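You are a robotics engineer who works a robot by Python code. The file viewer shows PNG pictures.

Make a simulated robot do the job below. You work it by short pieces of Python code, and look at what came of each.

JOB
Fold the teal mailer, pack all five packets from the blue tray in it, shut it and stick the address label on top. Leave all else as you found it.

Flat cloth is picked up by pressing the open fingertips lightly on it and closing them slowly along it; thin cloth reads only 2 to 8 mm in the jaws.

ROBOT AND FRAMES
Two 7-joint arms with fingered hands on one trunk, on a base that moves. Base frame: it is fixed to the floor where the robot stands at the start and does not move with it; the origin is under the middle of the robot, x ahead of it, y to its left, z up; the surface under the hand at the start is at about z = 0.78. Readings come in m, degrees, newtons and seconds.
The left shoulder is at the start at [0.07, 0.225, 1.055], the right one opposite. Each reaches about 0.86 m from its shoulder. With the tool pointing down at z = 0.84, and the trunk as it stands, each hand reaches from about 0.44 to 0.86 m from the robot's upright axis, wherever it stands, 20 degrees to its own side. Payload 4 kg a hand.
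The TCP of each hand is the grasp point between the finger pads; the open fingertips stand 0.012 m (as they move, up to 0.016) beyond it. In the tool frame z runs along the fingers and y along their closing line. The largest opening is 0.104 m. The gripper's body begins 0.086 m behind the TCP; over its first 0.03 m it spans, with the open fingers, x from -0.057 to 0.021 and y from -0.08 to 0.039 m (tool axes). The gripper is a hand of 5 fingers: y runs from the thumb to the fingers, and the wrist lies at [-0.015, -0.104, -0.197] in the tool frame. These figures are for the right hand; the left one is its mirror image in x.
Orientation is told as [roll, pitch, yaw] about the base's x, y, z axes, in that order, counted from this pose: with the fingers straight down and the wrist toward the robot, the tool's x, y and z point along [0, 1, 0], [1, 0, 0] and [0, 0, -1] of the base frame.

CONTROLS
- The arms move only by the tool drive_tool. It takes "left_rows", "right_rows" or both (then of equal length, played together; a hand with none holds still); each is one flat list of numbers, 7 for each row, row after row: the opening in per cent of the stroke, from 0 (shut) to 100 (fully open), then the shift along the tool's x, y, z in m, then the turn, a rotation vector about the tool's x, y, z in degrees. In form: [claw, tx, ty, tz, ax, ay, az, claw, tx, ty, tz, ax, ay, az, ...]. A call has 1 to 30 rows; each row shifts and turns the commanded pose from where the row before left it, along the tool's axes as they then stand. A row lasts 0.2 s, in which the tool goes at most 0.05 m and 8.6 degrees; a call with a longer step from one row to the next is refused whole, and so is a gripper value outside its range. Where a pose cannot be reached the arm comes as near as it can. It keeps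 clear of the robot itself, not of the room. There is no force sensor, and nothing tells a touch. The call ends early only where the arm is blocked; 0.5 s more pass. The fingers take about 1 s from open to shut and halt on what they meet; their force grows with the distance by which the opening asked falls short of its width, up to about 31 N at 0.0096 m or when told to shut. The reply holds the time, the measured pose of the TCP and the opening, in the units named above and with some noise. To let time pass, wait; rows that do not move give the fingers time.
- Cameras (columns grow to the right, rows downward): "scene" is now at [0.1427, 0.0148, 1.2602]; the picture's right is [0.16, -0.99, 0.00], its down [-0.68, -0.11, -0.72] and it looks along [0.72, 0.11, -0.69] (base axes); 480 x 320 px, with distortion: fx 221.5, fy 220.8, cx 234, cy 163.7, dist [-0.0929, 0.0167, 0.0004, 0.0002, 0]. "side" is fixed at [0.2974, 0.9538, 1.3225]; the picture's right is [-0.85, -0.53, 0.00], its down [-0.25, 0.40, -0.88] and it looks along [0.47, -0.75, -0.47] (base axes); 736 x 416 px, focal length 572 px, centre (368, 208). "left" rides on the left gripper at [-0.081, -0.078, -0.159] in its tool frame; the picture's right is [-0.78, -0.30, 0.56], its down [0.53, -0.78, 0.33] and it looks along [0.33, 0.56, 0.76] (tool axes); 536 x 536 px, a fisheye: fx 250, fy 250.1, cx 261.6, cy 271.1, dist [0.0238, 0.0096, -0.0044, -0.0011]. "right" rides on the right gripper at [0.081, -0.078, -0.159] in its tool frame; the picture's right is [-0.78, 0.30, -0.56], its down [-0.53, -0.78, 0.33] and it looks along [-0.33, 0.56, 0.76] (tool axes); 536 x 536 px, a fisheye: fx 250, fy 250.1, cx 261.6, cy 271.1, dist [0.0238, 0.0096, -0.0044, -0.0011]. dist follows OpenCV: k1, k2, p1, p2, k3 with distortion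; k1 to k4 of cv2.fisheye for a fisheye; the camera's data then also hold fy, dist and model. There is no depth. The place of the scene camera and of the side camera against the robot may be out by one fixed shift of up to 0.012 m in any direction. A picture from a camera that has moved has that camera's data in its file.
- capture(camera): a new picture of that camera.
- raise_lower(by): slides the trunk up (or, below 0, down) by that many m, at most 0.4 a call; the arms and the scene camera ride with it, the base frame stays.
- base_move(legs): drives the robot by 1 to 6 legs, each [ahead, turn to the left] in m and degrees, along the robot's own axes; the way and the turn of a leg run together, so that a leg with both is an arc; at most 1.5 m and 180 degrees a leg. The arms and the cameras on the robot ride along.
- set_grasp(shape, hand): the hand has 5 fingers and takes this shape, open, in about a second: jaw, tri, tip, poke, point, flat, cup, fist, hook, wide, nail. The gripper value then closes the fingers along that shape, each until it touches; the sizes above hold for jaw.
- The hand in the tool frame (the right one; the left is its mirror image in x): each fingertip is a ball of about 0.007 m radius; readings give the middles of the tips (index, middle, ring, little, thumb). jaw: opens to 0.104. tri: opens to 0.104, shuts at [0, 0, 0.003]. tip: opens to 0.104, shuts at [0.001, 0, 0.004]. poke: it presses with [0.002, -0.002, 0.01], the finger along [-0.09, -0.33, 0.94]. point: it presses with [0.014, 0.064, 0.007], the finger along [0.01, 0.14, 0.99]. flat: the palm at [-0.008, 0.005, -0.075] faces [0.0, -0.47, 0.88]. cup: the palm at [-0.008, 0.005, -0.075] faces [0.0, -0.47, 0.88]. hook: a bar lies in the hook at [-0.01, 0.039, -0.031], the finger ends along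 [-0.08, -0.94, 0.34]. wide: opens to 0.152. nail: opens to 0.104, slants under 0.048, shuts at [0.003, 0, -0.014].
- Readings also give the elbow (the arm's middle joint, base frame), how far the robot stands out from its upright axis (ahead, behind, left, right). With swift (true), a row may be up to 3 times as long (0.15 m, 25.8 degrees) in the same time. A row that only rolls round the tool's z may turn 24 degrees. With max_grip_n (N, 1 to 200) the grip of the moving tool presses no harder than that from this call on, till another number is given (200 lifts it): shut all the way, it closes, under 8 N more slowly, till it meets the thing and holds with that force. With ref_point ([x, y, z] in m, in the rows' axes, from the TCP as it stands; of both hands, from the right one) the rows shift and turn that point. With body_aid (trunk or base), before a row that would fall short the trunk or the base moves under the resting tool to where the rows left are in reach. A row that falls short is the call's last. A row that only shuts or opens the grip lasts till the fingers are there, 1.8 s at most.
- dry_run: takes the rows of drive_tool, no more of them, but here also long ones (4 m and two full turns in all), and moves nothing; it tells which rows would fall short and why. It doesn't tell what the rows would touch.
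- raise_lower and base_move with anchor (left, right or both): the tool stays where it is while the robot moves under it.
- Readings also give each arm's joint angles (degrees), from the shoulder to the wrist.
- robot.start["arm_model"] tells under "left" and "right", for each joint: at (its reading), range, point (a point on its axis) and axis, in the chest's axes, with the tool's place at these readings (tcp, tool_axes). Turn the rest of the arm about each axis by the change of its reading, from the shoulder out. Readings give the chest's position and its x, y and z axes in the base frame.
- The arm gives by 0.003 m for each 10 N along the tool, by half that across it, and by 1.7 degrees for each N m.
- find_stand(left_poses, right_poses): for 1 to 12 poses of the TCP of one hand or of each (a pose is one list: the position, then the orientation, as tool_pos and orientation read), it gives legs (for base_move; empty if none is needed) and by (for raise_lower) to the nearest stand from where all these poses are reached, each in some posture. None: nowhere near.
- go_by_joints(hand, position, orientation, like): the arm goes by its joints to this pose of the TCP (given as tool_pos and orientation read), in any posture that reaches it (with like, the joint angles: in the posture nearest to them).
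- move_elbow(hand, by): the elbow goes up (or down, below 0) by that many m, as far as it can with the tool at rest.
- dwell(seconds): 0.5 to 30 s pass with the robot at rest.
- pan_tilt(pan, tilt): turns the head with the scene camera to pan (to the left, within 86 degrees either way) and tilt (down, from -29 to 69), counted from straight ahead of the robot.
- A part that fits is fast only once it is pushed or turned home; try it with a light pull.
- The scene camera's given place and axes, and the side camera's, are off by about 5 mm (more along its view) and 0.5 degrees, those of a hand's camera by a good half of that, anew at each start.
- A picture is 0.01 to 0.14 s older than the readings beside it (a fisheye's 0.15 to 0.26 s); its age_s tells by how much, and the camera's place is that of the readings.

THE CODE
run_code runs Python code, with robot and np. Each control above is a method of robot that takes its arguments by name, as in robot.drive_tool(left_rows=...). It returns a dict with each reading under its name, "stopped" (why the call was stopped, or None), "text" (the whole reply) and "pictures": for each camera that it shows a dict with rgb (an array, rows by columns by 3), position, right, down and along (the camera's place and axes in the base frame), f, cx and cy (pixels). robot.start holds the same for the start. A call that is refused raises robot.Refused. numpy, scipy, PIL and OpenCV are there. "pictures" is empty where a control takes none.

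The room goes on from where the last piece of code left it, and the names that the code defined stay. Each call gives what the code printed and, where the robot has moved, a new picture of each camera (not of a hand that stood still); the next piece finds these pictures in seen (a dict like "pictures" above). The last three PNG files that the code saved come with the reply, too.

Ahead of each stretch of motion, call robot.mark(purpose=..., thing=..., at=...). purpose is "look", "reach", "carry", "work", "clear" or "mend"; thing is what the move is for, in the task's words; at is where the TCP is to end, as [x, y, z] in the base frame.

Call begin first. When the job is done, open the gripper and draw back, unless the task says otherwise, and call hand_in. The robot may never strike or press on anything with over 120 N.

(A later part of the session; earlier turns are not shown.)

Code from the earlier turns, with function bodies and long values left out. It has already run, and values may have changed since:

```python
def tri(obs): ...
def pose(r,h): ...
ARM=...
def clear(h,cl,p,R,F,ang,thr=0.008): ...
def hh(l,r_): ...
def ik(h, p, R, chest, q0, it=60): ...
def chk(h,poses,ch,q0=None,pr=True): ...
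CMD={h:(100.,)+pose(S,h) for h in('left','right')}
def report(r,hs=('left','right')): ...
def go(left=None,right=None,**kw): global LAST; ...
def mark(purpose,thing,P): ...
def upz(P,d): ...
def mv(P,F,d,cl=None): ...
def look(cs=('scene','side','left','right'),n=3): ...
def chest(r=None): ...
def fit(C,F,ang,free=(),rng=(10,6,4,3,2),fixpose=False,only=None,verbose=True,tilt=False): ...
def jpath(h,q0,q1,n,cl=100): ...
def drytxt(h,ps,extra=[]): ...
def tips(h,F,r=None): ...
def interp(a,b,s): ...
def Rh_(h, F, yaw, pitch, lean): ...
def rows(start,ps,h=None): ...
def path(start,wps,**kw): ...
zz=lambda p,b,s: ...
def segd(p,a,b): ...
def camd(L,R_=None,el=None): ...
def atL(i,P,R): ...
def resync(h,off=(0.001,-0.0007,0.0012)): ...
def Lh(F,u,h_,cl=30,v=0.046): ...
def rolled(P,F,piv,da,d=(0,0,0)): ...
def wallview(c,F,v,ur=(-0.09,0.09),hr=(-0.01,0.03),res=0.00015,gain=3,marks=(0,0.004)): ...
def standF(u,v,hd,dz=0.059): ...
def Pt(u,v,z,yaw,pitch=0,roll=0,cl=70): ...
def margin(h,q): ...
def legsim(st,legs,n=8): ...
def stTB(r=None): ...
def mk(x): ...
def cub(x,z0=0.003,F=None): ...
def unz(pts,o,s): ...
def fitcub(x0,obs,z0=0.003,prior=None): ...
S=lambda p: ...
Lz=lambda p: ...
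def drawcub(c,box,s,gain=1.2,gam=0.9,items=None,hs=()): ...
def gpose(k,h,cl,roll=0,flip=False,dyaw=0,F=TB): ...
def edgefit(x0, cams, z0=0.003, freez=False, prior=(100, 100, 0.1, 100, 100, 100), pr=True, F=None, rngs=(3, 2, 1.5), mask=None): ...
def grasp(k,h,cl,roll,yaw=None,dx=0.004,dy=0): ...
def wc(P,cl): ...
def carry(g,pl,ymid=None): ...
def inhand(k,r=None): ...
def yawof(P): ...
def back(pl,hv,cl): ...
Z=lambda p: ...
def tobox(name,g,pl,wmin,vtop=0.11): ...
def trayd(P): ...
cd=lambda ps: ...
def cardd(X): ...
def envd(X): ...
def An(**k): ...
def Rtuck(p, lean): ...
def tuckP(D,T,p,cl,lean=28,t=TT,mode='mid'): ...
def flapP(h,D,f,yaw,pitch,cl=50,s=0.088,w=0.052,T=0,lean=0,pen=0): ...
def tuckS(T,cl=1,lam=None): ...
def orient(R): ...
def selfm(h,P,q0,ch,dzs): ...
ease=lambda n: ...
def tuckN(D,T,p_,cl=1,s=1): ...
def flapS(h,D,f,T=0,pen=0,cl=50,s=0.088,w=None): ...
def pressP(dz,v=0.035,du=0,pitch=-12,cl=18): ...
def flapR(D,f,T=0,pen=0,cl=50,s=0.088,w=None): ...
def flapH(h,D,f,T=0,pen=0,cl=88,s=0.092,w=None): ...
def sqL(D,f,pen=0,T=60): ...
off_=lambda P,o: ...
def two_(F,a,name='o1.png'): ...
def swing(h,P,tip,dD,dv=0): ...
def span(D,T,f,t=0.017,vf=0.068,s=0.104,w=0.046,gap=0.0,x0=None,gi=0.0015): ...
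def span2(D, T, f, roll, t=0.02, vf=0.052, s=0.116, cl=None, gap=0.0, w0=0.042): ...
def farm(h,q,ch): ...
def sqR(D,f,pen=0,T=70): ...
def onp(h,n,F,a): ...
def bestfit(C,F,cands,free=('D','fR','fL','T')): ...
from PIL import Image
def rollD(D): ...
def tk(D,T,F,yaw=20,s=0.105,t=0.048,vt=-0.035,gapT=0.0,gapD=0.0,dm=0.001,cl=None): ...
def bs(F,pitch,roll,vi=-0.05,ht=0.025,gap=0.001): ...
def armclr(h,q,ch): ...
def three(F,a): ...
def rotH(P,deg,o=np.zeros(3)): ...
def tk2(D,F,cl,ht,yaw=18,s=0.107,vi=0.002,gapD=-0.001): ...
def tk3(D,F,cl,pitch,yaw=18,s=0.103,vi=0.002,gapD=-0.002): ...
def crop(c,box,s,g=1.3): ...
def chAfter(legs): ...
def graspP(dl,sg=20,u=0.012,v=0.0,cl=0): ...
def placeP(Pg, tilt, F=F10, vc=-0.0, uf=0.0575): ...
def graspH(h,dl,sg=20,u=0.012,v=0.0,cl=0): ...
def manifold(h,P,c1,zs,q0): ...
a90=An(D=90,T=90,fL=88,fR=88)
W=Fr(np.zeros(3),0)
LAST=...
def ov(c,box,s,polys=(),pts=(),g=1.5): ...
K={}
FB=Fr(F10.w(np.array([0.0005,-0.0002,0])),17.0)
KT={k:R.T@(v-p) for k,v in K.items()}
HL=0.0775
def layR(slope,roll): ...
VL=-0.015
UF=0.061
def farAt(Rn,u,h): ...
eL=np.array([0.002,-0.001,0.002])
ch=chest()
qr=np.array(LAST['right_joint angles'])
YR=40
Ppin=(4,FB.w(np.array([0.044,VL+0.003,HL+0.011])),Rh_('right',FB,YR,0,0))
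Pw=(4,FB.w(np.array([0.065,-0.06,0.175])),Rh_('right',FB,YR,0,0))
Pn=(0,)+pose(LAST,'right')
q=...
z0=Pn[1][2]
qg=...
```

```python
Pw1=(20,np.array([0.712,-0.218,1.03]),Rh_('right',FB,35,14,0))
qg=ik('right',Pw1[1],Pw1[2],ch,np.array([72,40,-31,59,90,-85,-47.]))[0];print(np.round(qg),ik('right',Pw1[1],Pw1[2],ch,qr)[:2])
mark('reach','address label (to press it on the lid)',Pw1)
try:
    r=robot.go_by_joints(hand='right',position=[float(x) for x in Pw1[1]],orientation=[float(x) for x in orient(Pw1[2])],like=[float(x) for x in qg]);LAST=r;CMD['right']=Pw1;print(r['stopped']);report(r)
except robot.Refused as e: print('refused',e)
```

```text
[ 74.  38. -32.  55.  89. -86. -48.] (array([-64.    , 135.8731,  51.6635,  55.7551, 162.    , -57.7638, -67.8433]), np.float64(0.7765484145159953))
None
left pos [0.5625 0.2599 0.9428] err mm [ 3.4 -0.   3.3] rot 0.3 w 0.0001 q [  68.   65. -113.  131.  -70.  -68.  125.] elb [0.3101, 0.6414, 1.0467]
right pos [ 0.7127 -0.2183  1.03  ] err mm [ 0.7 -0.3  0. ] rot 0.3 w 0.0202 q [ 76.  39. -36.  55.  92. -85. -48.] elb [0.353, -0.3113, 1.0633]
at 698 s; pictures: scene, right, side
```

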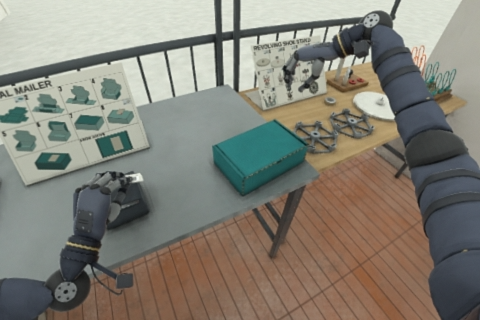

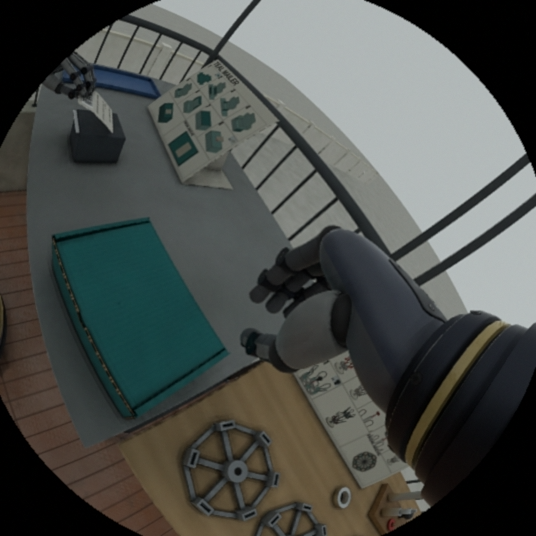

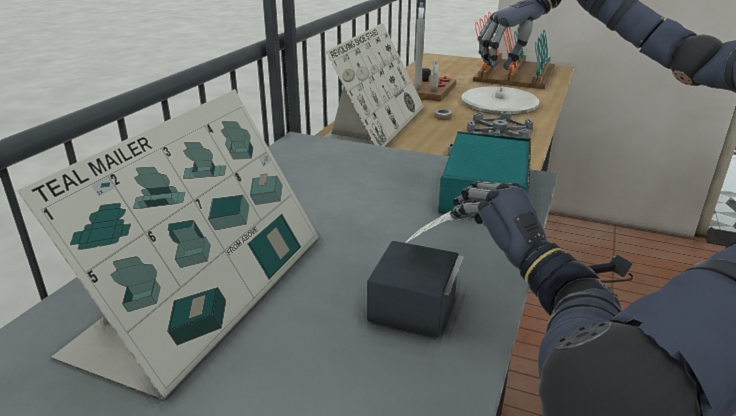

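```python
C=look(n=3)
tp=tips('left',W)
ov(C['left'],(180,240,360,420),6,[],list(K.values()),2.5).save('a.png');ov(C['side'],(385,175,565,295),7,[],list(K.values())).save('b.png');ov(C['right'],(40,50,140,150),10,[],list(K.values())).save('c.png')
```

```text
at 698 s; pictures: a.png, b.png, c.png
```

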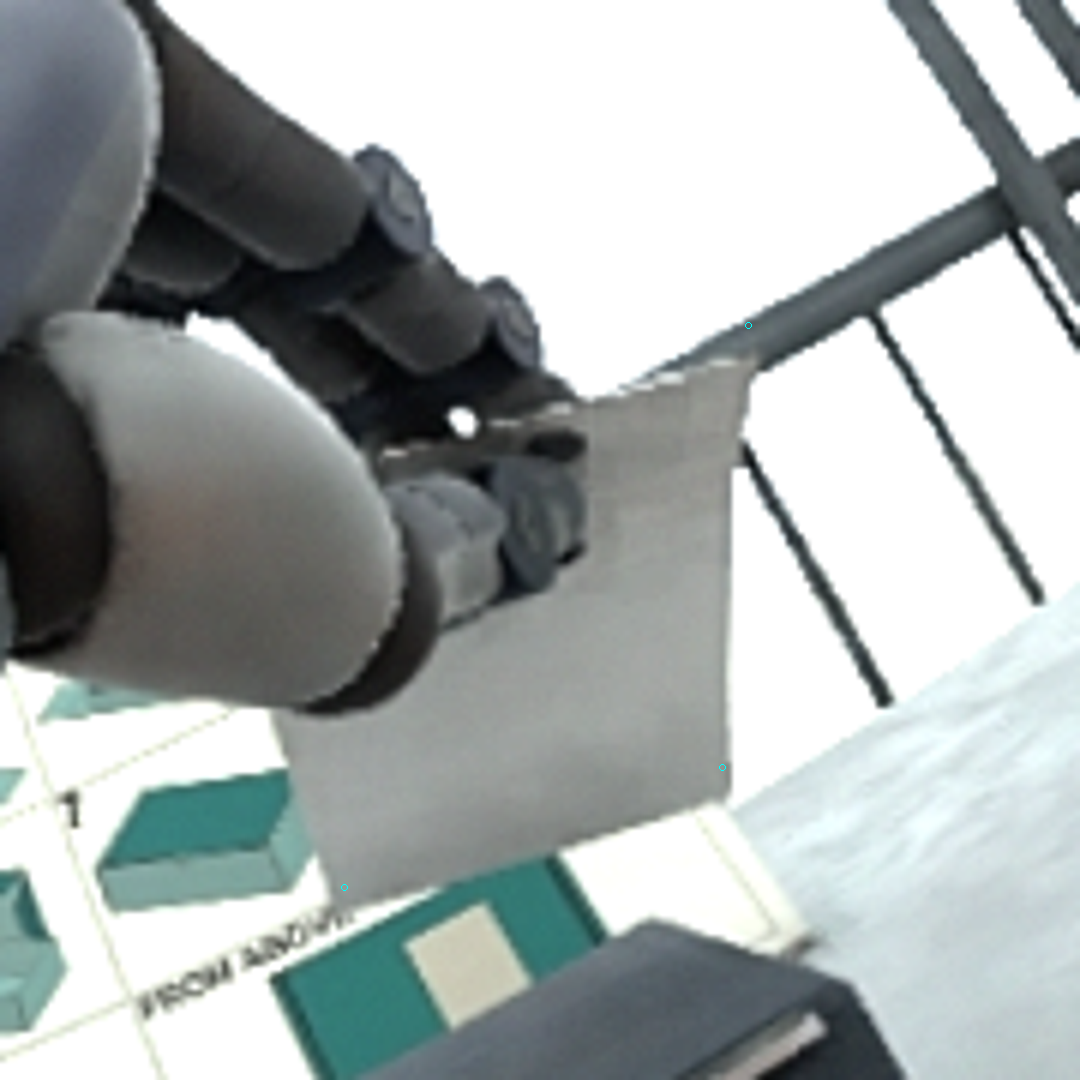

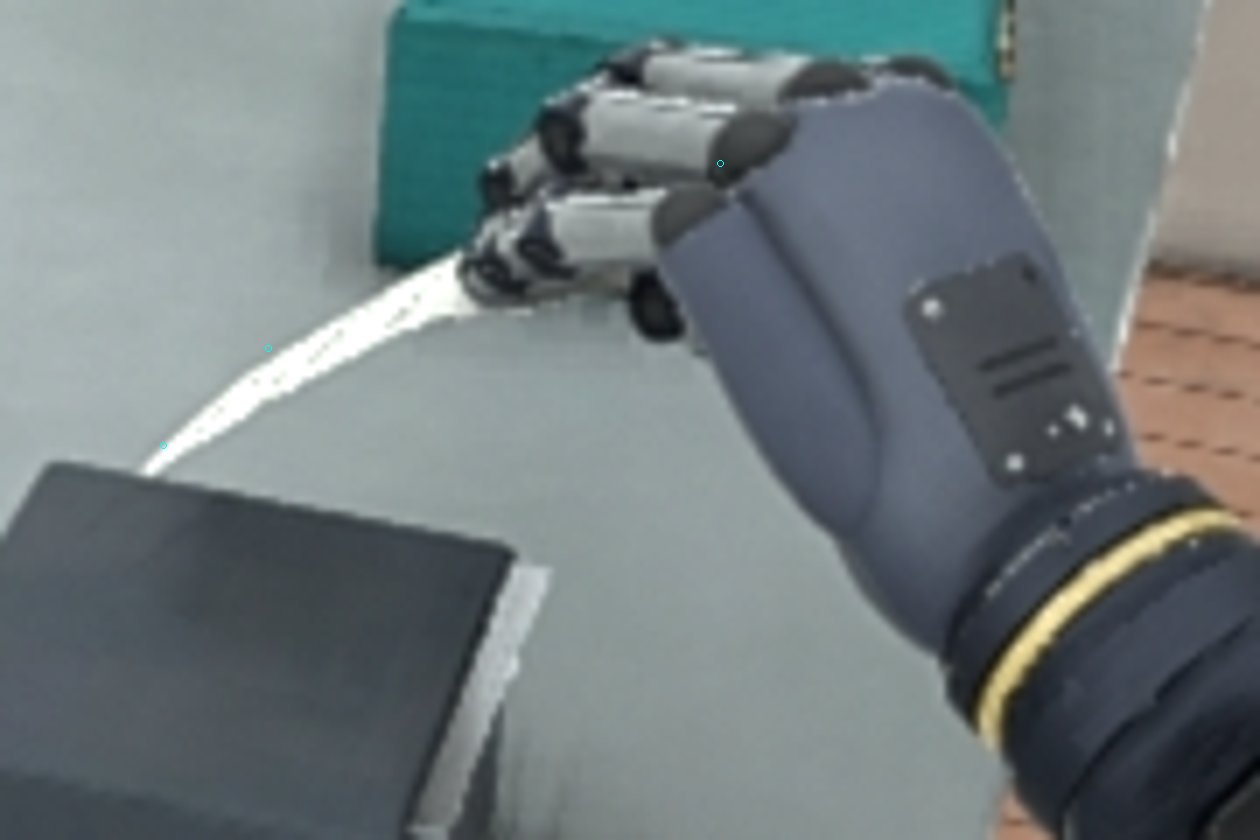

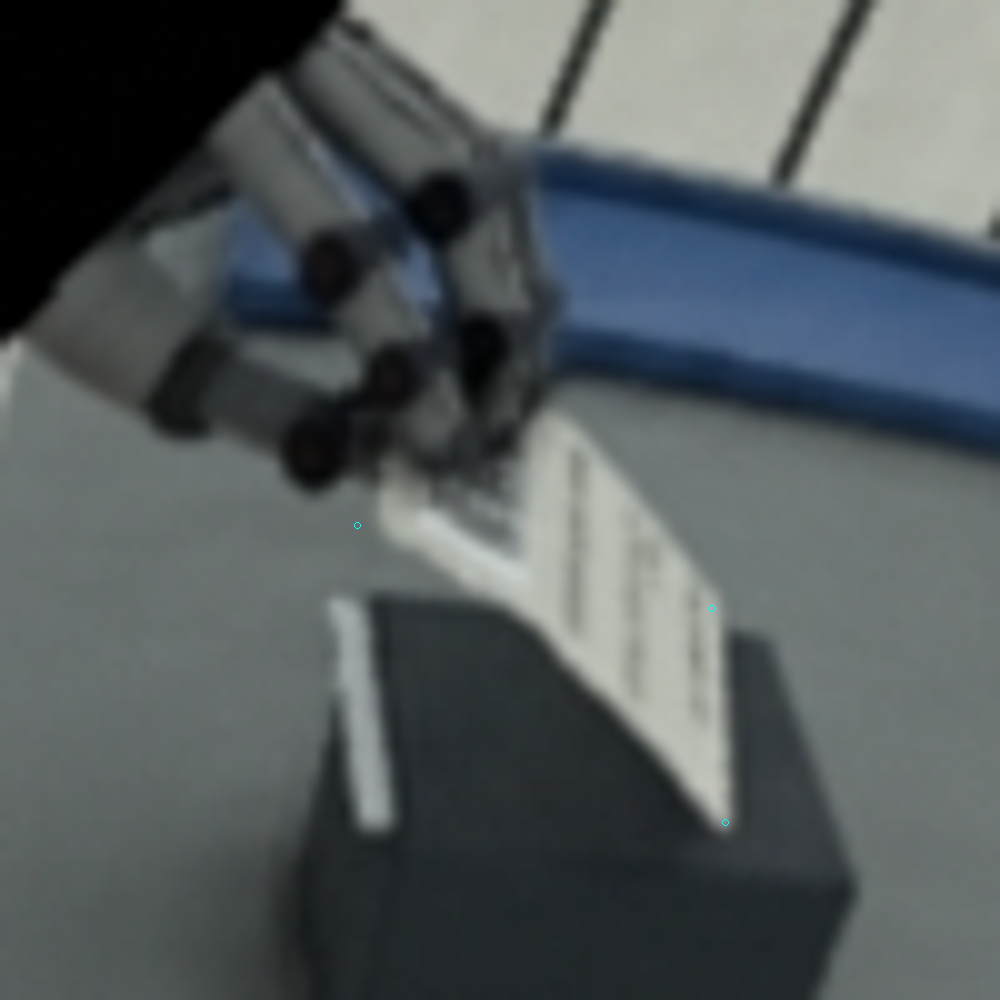

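```python
Rlay=layR(35,4)
Phov=off_(farAt(Rlay,UF,HL+0.022),-eL)
Q0=CMD['left'];mid=interp(Q0,Phov,0.55);mid=(0,mid[1]+np.array([0.01,0,0.022]),mid[2])
L=path(Q0,[mid+(0.034,),off_(interp(Q0,Phov,0.93),np.array([0,0,0.01]))+(0.03,),Phov+(0.012,)])
Pw=(6,FB.w(np.array([0.062,-0.075,0.15])),Rh_('right',FB,YR,3,0))
R_=[interp(CMD['right'],Pw,s) for s in ease(len(L))];R_=[wc(P,20) for P in R_]
print(len(L),drytxt('left',L),drytxt('right',R_,[Ppin]),hh(L[-1],R_[-1]),[round(float(FB.l(P[1]+P[2]@KT['BR'])[2]),3) for P in L])
mark('carry','address label',L[-1])
r=go(L,R_)
C=look(n=3)
p,R=pose(LAST,'left');Kp=[p+R@v for v in KT.values()]
TGT=FB.w(np.array([[UF-0.115,VL+0.0385,HL],[UF-0.115,VL-0.0385,HL],[UF,VL-0.0385,HL],[UF,VL+0.0385,HL]]))
ov(C['left'],(180,240,400,460),5,[TGT],Kp,2.5).save('a.png');ov(C['side'],(420,70,580,230),6,[TGT],Kp).save('b.png');ov(C['right'],(60,100,340,380),4,[TGT],Kp,2).save('c.png')
```

```text
15 every row is in reach every row is in reach indexT-thumbP 72 [0.1, 0.105, 0.109, 0.113, 0.115, 0.116, 0.117, 0.117, 0.115, 0.112, 0.109, 0.106, 0.103, 0.1, 0.095]
t 701.4 rows 15
left pos [ 0.6655 -0.1357  0.9397] err mm [ 4.3 -1.4  2. ] rot 0.8 w 0.0001 q [ 59. -12. -92.  64. -54. -71. 114.] elb [0.4092, 0.2507, 0.9529]
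right pos [ 0.7592 -0.1705  0.932 ] err mm [-0.4 -0.7 -0.8] rot 0.3 w 0.0202 q [ 79.  24. -41.  32.  81. -82. -61.] elb [0.4043, -0.23, 1.0692]
at 701 s; pictures: scene, right, left, side, a.png, b.png, c.png
```

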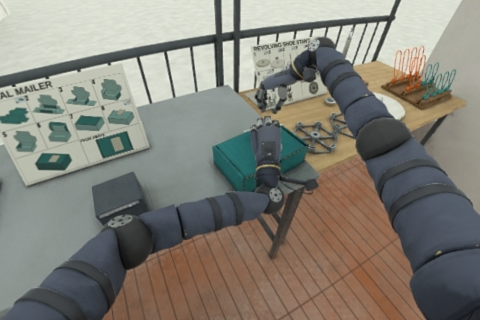

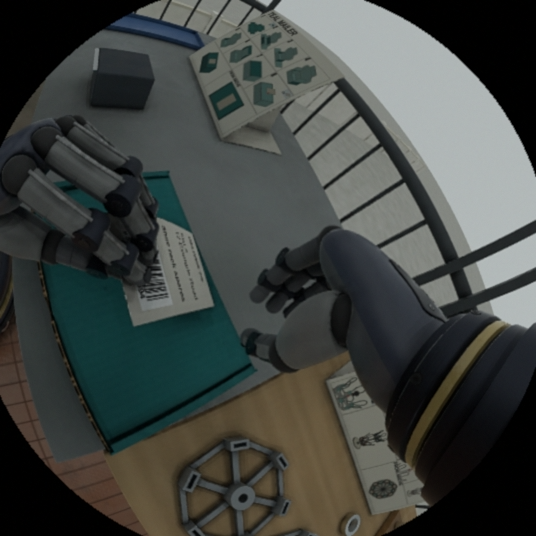

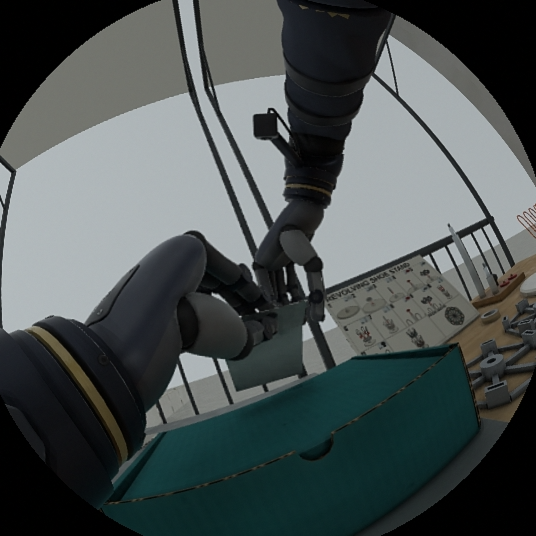

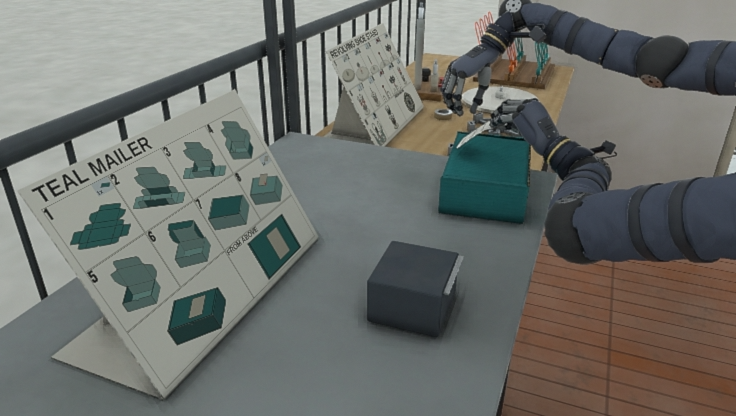

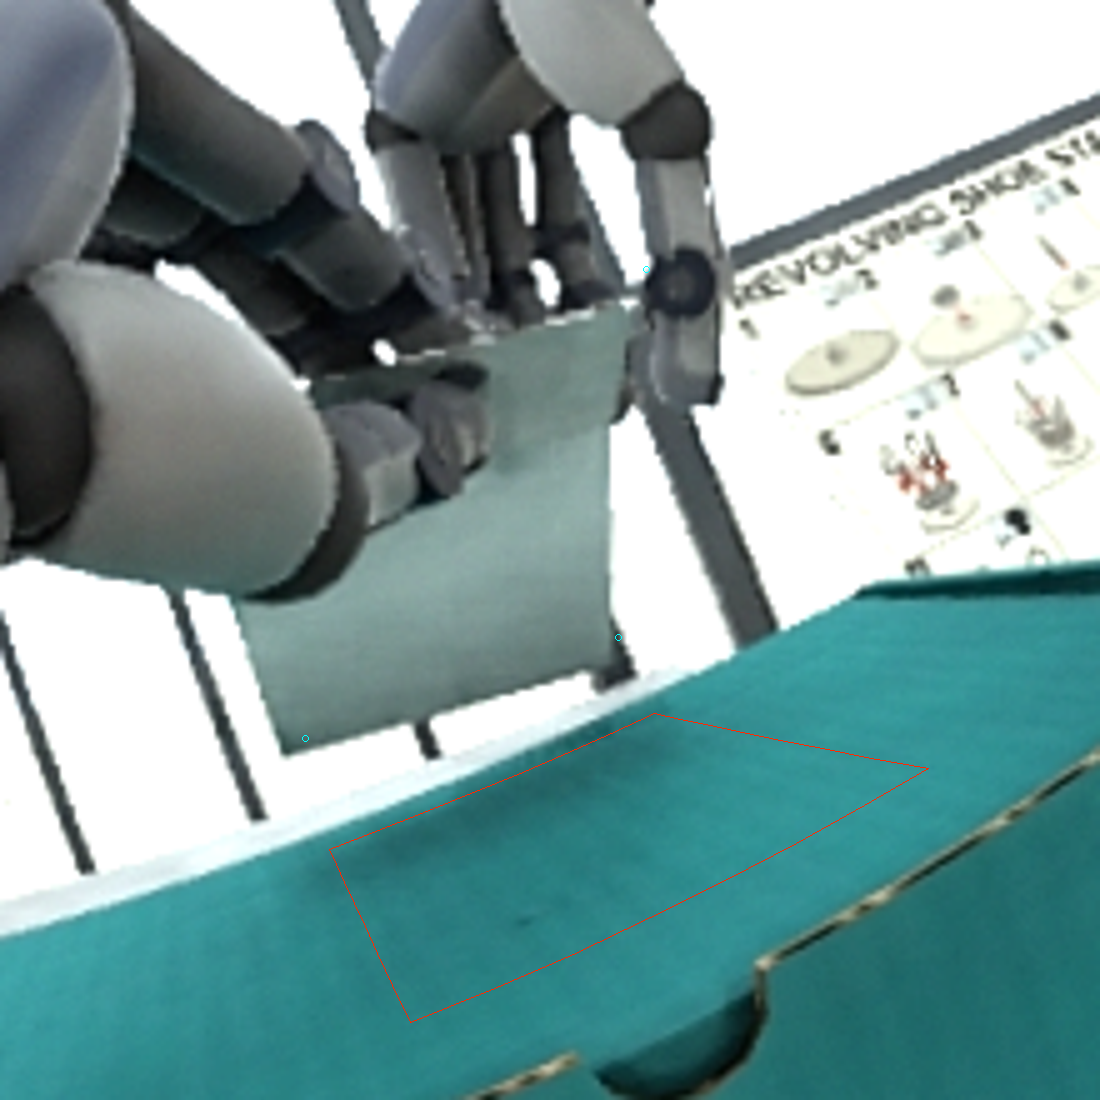

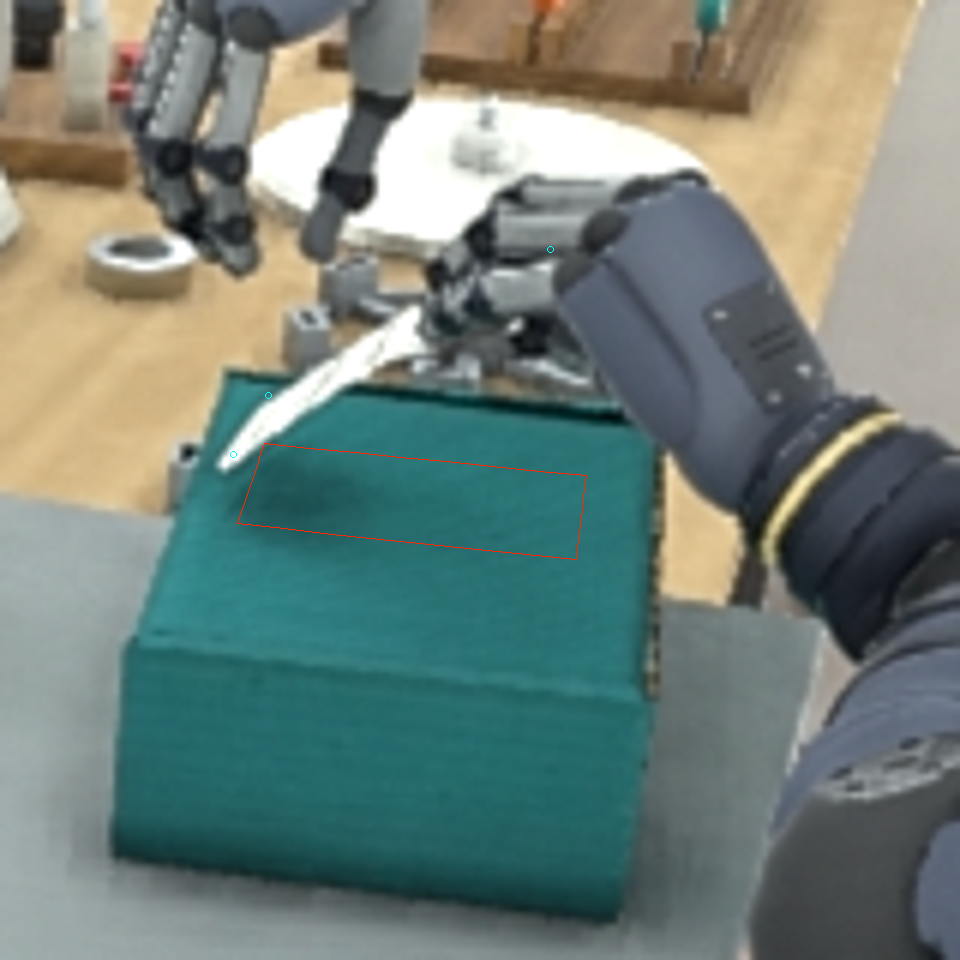

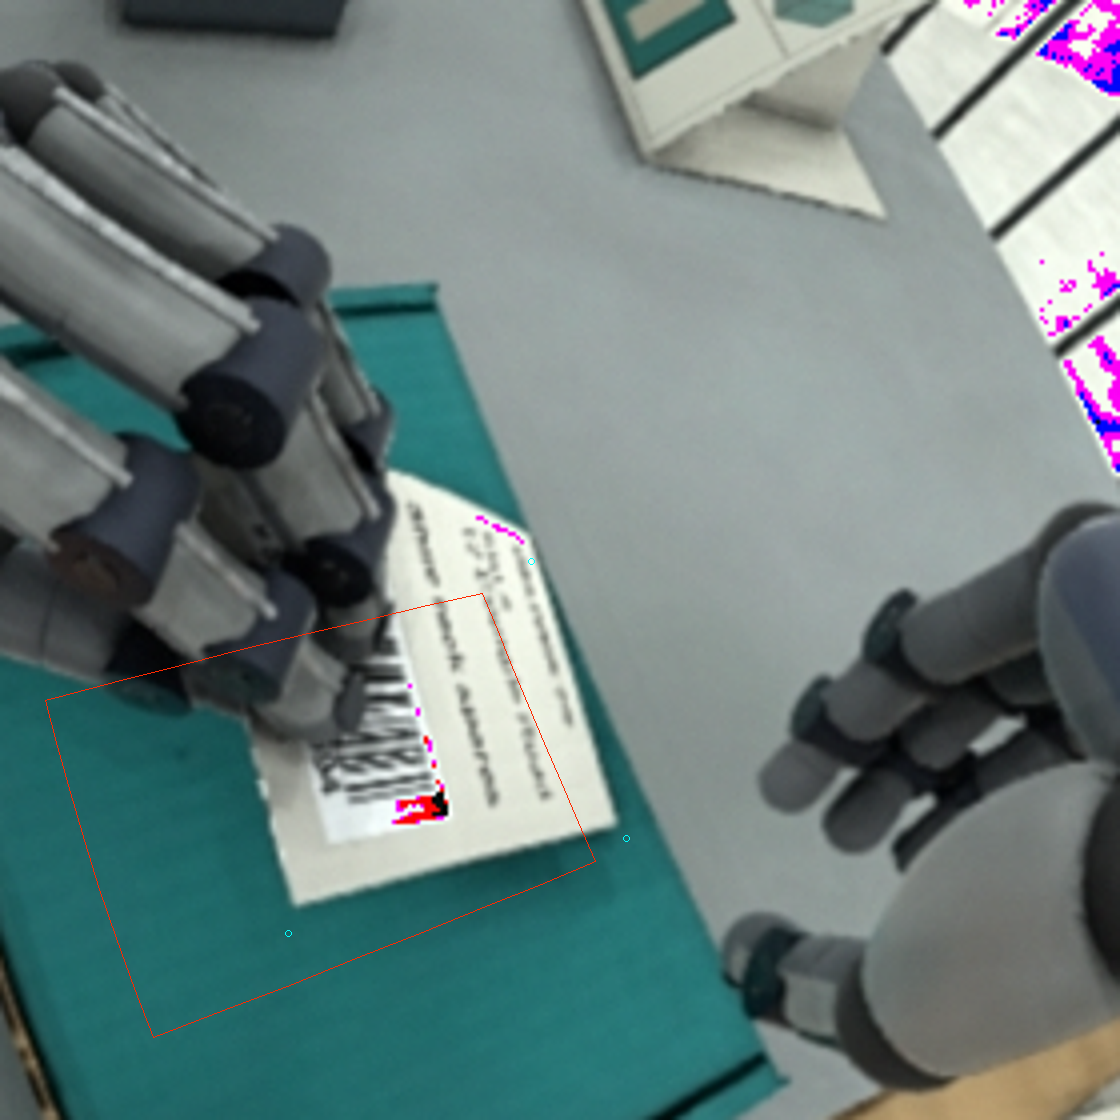

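```python
def crop(c,box,s,g=1.3):
    x0,y0,x1,y1=box;return Image.fromarray(np.clip(c['rgb'][y0:y1,x0:x1].astype(float)*g,0,255).astype('uint8')).resize(((x1-x0)*s,(y1-y0)*s),Image.BICUBIC)
o2={'BR':[('right',(213.75,305.75)),('left',(300.5,373.1))],'BL':[('right',(192.25,232.75)),('left',(236.5,390.9)),('side',(456.2,148))],'FR':[('right',(133.75,326.25)),('left',(305.5,300.5))]}
K2={}
for k,o in o2.items():
    x=tri([(C[c],uv) for c,uv in o]);K2[k]=FB.l(x[0]);print(k,K2[k].round(4),x[1])
print('TCP',FB.l(p).round(4),np.linalg.norm(K2['BR']-K2['BL']),np.linalg.norm(K2['BR']-K2['FR']))
for cam in ('right','left','side'):
    G_,a_=fit({cam:C[cam]},FB,An(D=90,T=92,fL=88,fR=88),free=(),rng=(6,4,3,2),verbose=False);print(cam,FB.l(G_.o).round(4),round(G_.yaw,1))
print(tips('left',FB).round(4))
```

```text
BR [ 0.0635 -0.0477  0.0912] [array([-0. , -0.4]), array([ 0.3, -0. ])]
BL [0.0683 0.0268 0.0988] [array([-0.2,  1.6]), array([-1.4,  0.5]), array([-0.1, -0.4])]
FR [-0.0285 -0.0481  0.1568] [array([-0. ,  0.1]), array([-0.,  0.])]
TCP [-0.0181 -0.0148  0.1569] 0.07494909751407137 0.11296876926614839
right [-0.0005 -0.0007  0.    ] 17.1
left [ 0.     -0.0009  0.    ] 17.8
side [-0.0004  0.0082  0.    ] 16.7
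[[-0.0178 -0.0225  0.1607]
 [-0.0075 -0.0082  0.1579]
 [-0.0012  0.007   0.1579]
 [-0.0017  0.0252  0.1568]
 [-0.0175 -0.0165  0.1503]]
at 701 s; pictures: none, as the robot has not moved
```

```python
eL=p-CMD['left'][1];pb=FB.l(p)
def lp(u,v,h,sl): return (0,FB.w(np.array([u,v,h]))-eL,layR(sl,4))
Uf=0.062;V1=pb[1]-0.004
wp=[lp(pb[0]-0.0015,V1+0.001,pb[2]-0.008,35),lp(pb[0]-0.002,V1,pb[2]-0.0145,35),lp(pb[0]-0.003,V1,HL+0.061,35)]
for hh_,sl in [(0.055,36),(0.049,37.5),(0.043,39),(0.038,40.5),(0.035,41.5),(0.034,42)]:
    wp.append(lp(Uf-np.sqrt(0.1035**2-hh_**2),V1,HL+hh_,sl))
print([FB.l(P[1]+eL).round(3).tolist() for P in wp]);print(clear('left',*off_(wp[-1],eL),FB,a90,0.015),drytxt('left',wp))
mark('carry','address label',wp[-1])
r=go(wp,None)
C=look(n=3)
TGT=FB.w(np.array([[UF-0.115,VL+0.0385,HL],[UF-0.115,VL-0.0385,HL],[UF,VL-0.0385,HL],[UF,VL+0.0385,HL]]))
ov(C['left'],(180,240,400,460),5,[TGT],[],2.5).save('a.png');ov(C['side'],(420,70,580,230),6,[TGT],[]).save('b.png');ov(C['right'],(40,120,320,400),4,[TGT],[],1.8).save('c.png')
```

```text
[[-0.02, -0.018, 0.149], [-0.02, -0.019, 0.142], [-0.021, -0.019, 0.138], [-0.026, -0.019, 0.132], [-0.029, -0.019, 0.126], [-0.032, -0.019, 0.12], [-0.034, -0.019, 0.116], [-0.035, -0.019, 0.113], [-0.036, -0.019, 0.112]]
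['F:thumbP 9', 'D:thumbP 8', 'T:thumbP 8'] every row is in reach
t 703.4 rows 9
left pos [ 0.6477 -0.1448  0.8931] err mm [ 2.3 -1.5  0.8] rot 0.3 w 0.0001 q [ 54. -15. -92.  61. -54. -71. 117.] elb [0.3916, 0.2373, 0.9322]
right pos [ 0.7591 -0.1705  0.9322] err mm [-0.5 -0.7 -0.6] rot 0.2 w 0.0202 q [ 79.  24. -41.  32.  81. -82. -60.] elb [0.4083, -0.2284, 1.0673]
at 704 s; pictures: scene, left, side, a.png, b.png, c.png
```

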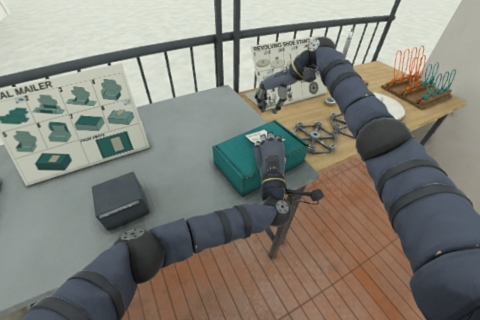

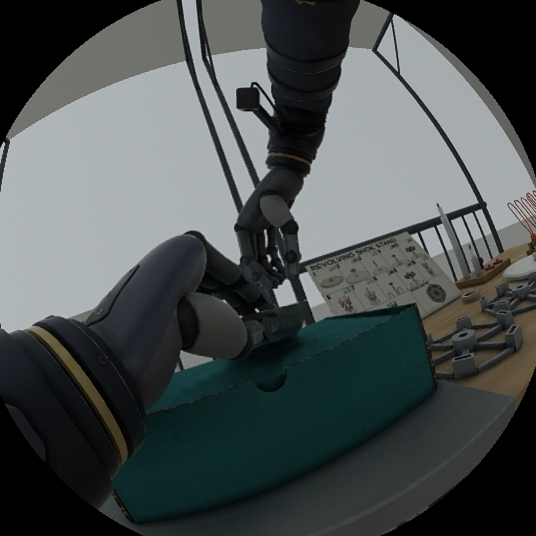

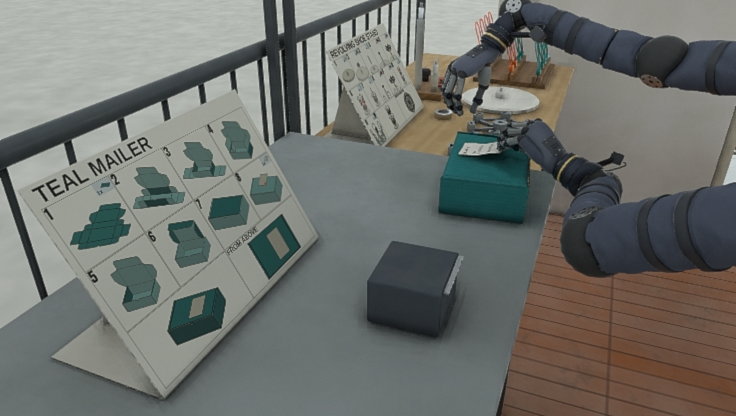

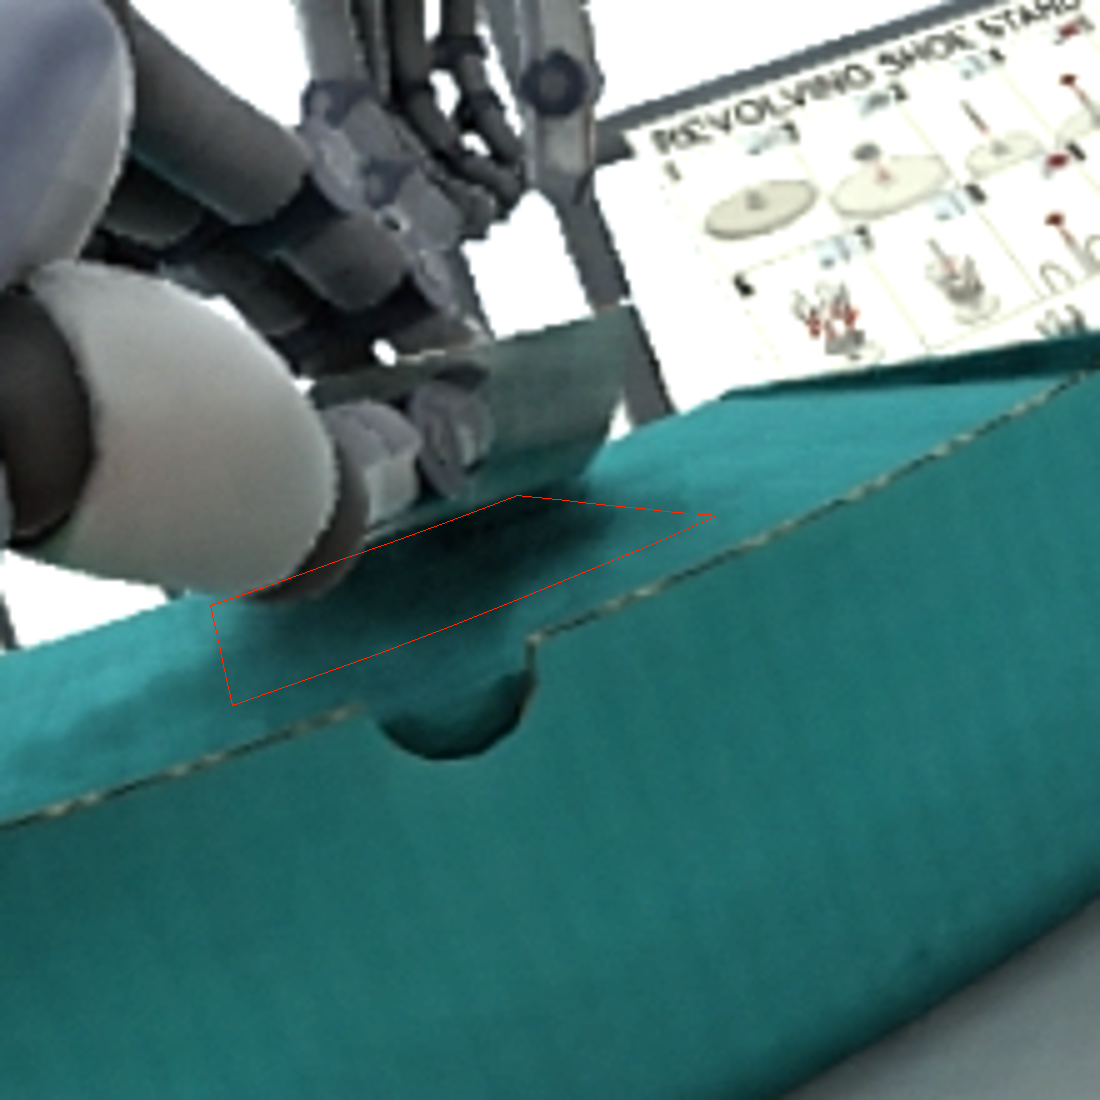

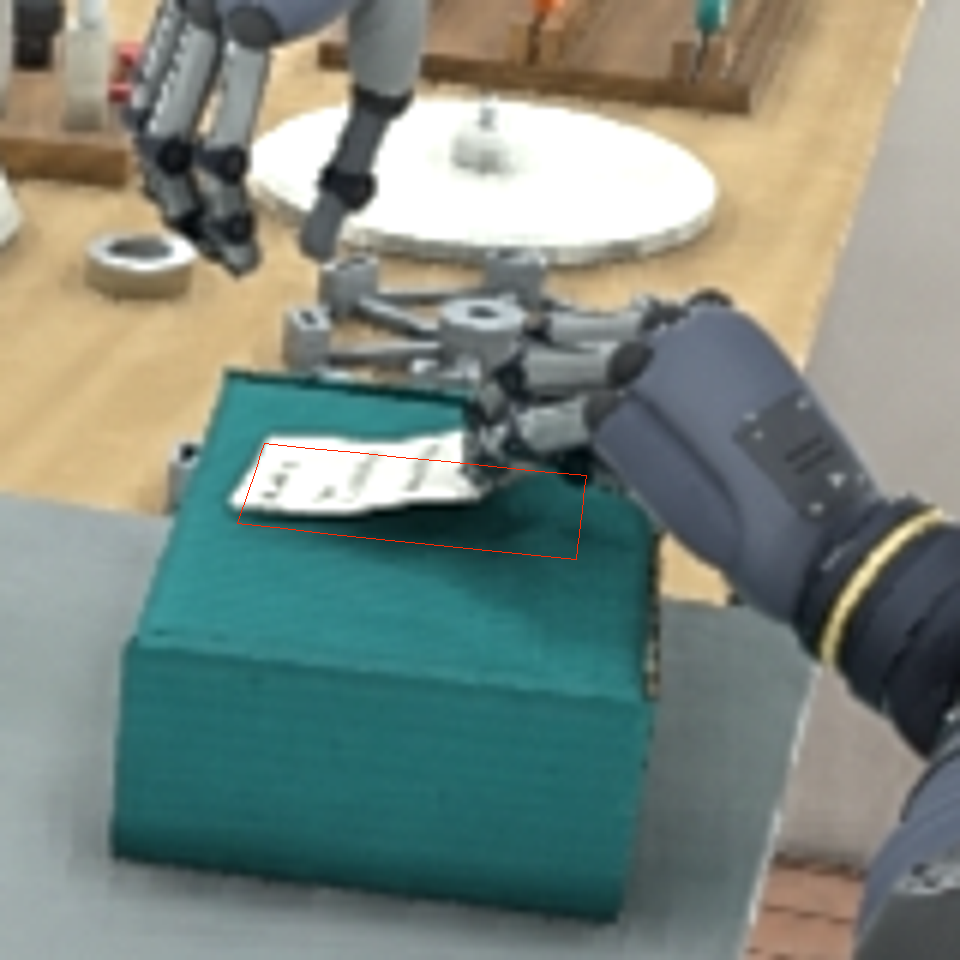

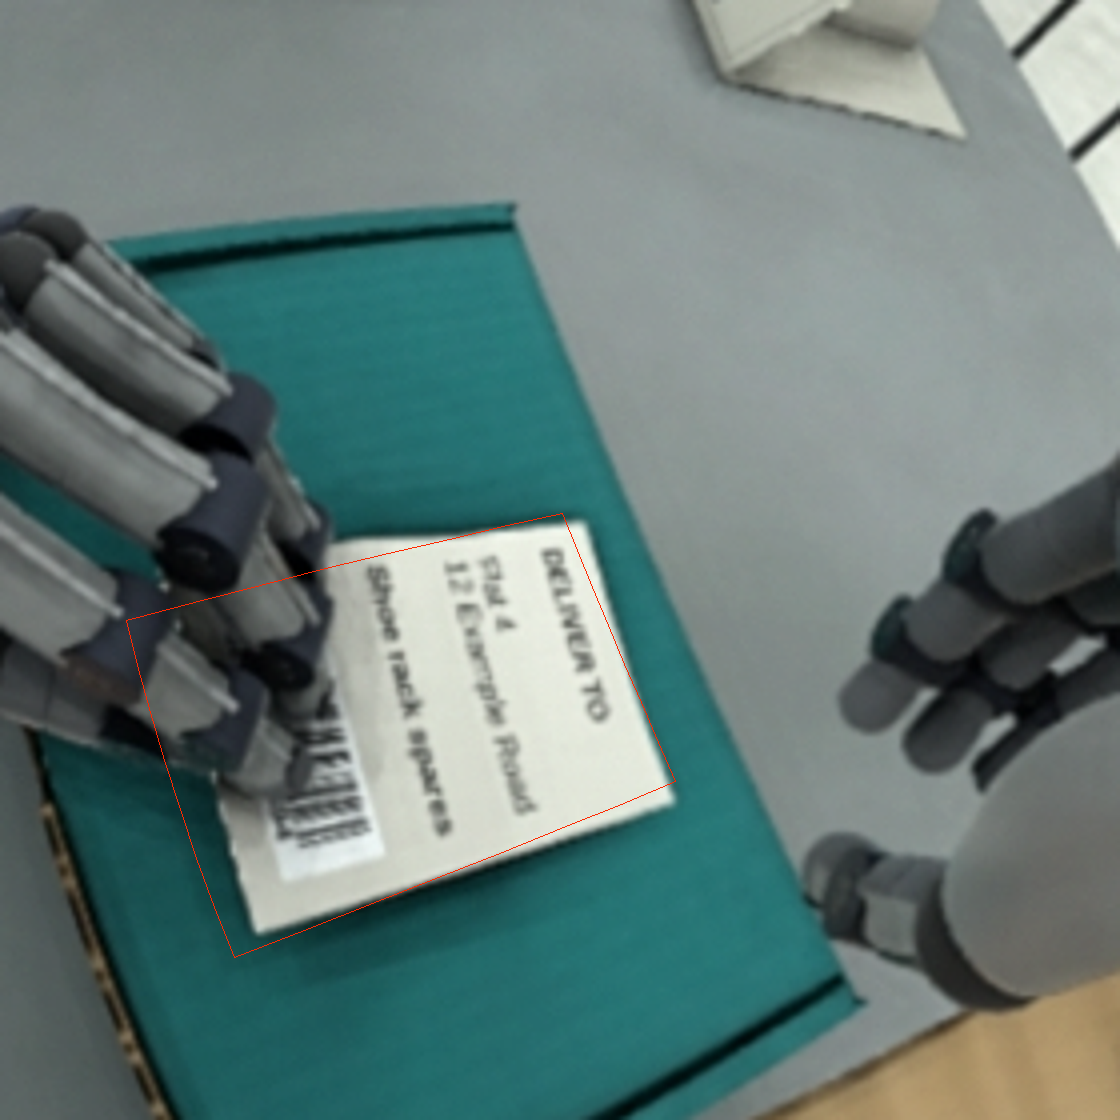

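```python
Rp_=Rh_('right',FB,YR,0,0)
eR=np.array([-0.0004,-0.0007,0.0])
Ppin=(6,FB.w(np.array([0.041,-0.019,0.0855]))-eR,Rp_)
R_=path(CMD['right'],[mv(Ppin,FB,[0.003,-0.006,0.026])+(0.022,),upz(Ppin,0.006)+(0.008,),Ppin+(0.003,)])
cls=[15,10,6]+[6]*30;R_=[wc(P,c) for P,c in zip(R_,cls)]
print(len(R_),[hh(CMD['left'],P) for P in R_[::2]],drytxt('right',R_))
mark('work','address label (press it on the lid)',R_[-1])
r=go(None,R_)
print(tips('right',FB).round(4))
C=look(n=3)
ov(C['left'],(180,240,400,460),5,[TGT],[],2.5).save('a.png');ov(C['side'],(420,70,580,230),6,[TGT],[]).save('b.png');ov(C['right'],(60,140,340,420),4,[TGT],[],1.8).save('c.png')
```

```text
8 ['middleT-thumbT 75', 'middleT-thumbP 46', 'middleT-thumbP 33', 'middleT-thumbP 29'] every row is in reach
t 705.5 rows 8
left pos [ 0.6476 -0.1443  0.8935] err mm [ 2.2 -1.   1.2] rot 0.2 w 0.0001 q [ 54. -15. -92.  61. -54. -71. 117.] elb [0.3916, 0.2373, 0.9322]
right pos [ 0.7238 -0.1204  0.8721] err mm [0.2 1.3 3.8] rot 0.2 w 0.0067 q [ 65.  28. -42.  56.  78. -78. -47.] elb [0.3801, -0.2512, 1.0061]
[[ 0.0464 -0.0061  0.0848]
 [ 0.0569 -0.0191  0.0849]
 [ 0.0684 -0.0317  0.0897]
 [ 0.0785 -0.0411  0.1012]
 [ 0.0344 -0.0251  0.0863]]
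at 706 s; pictures: scene, right, side, a.png, b.png, c.png
```

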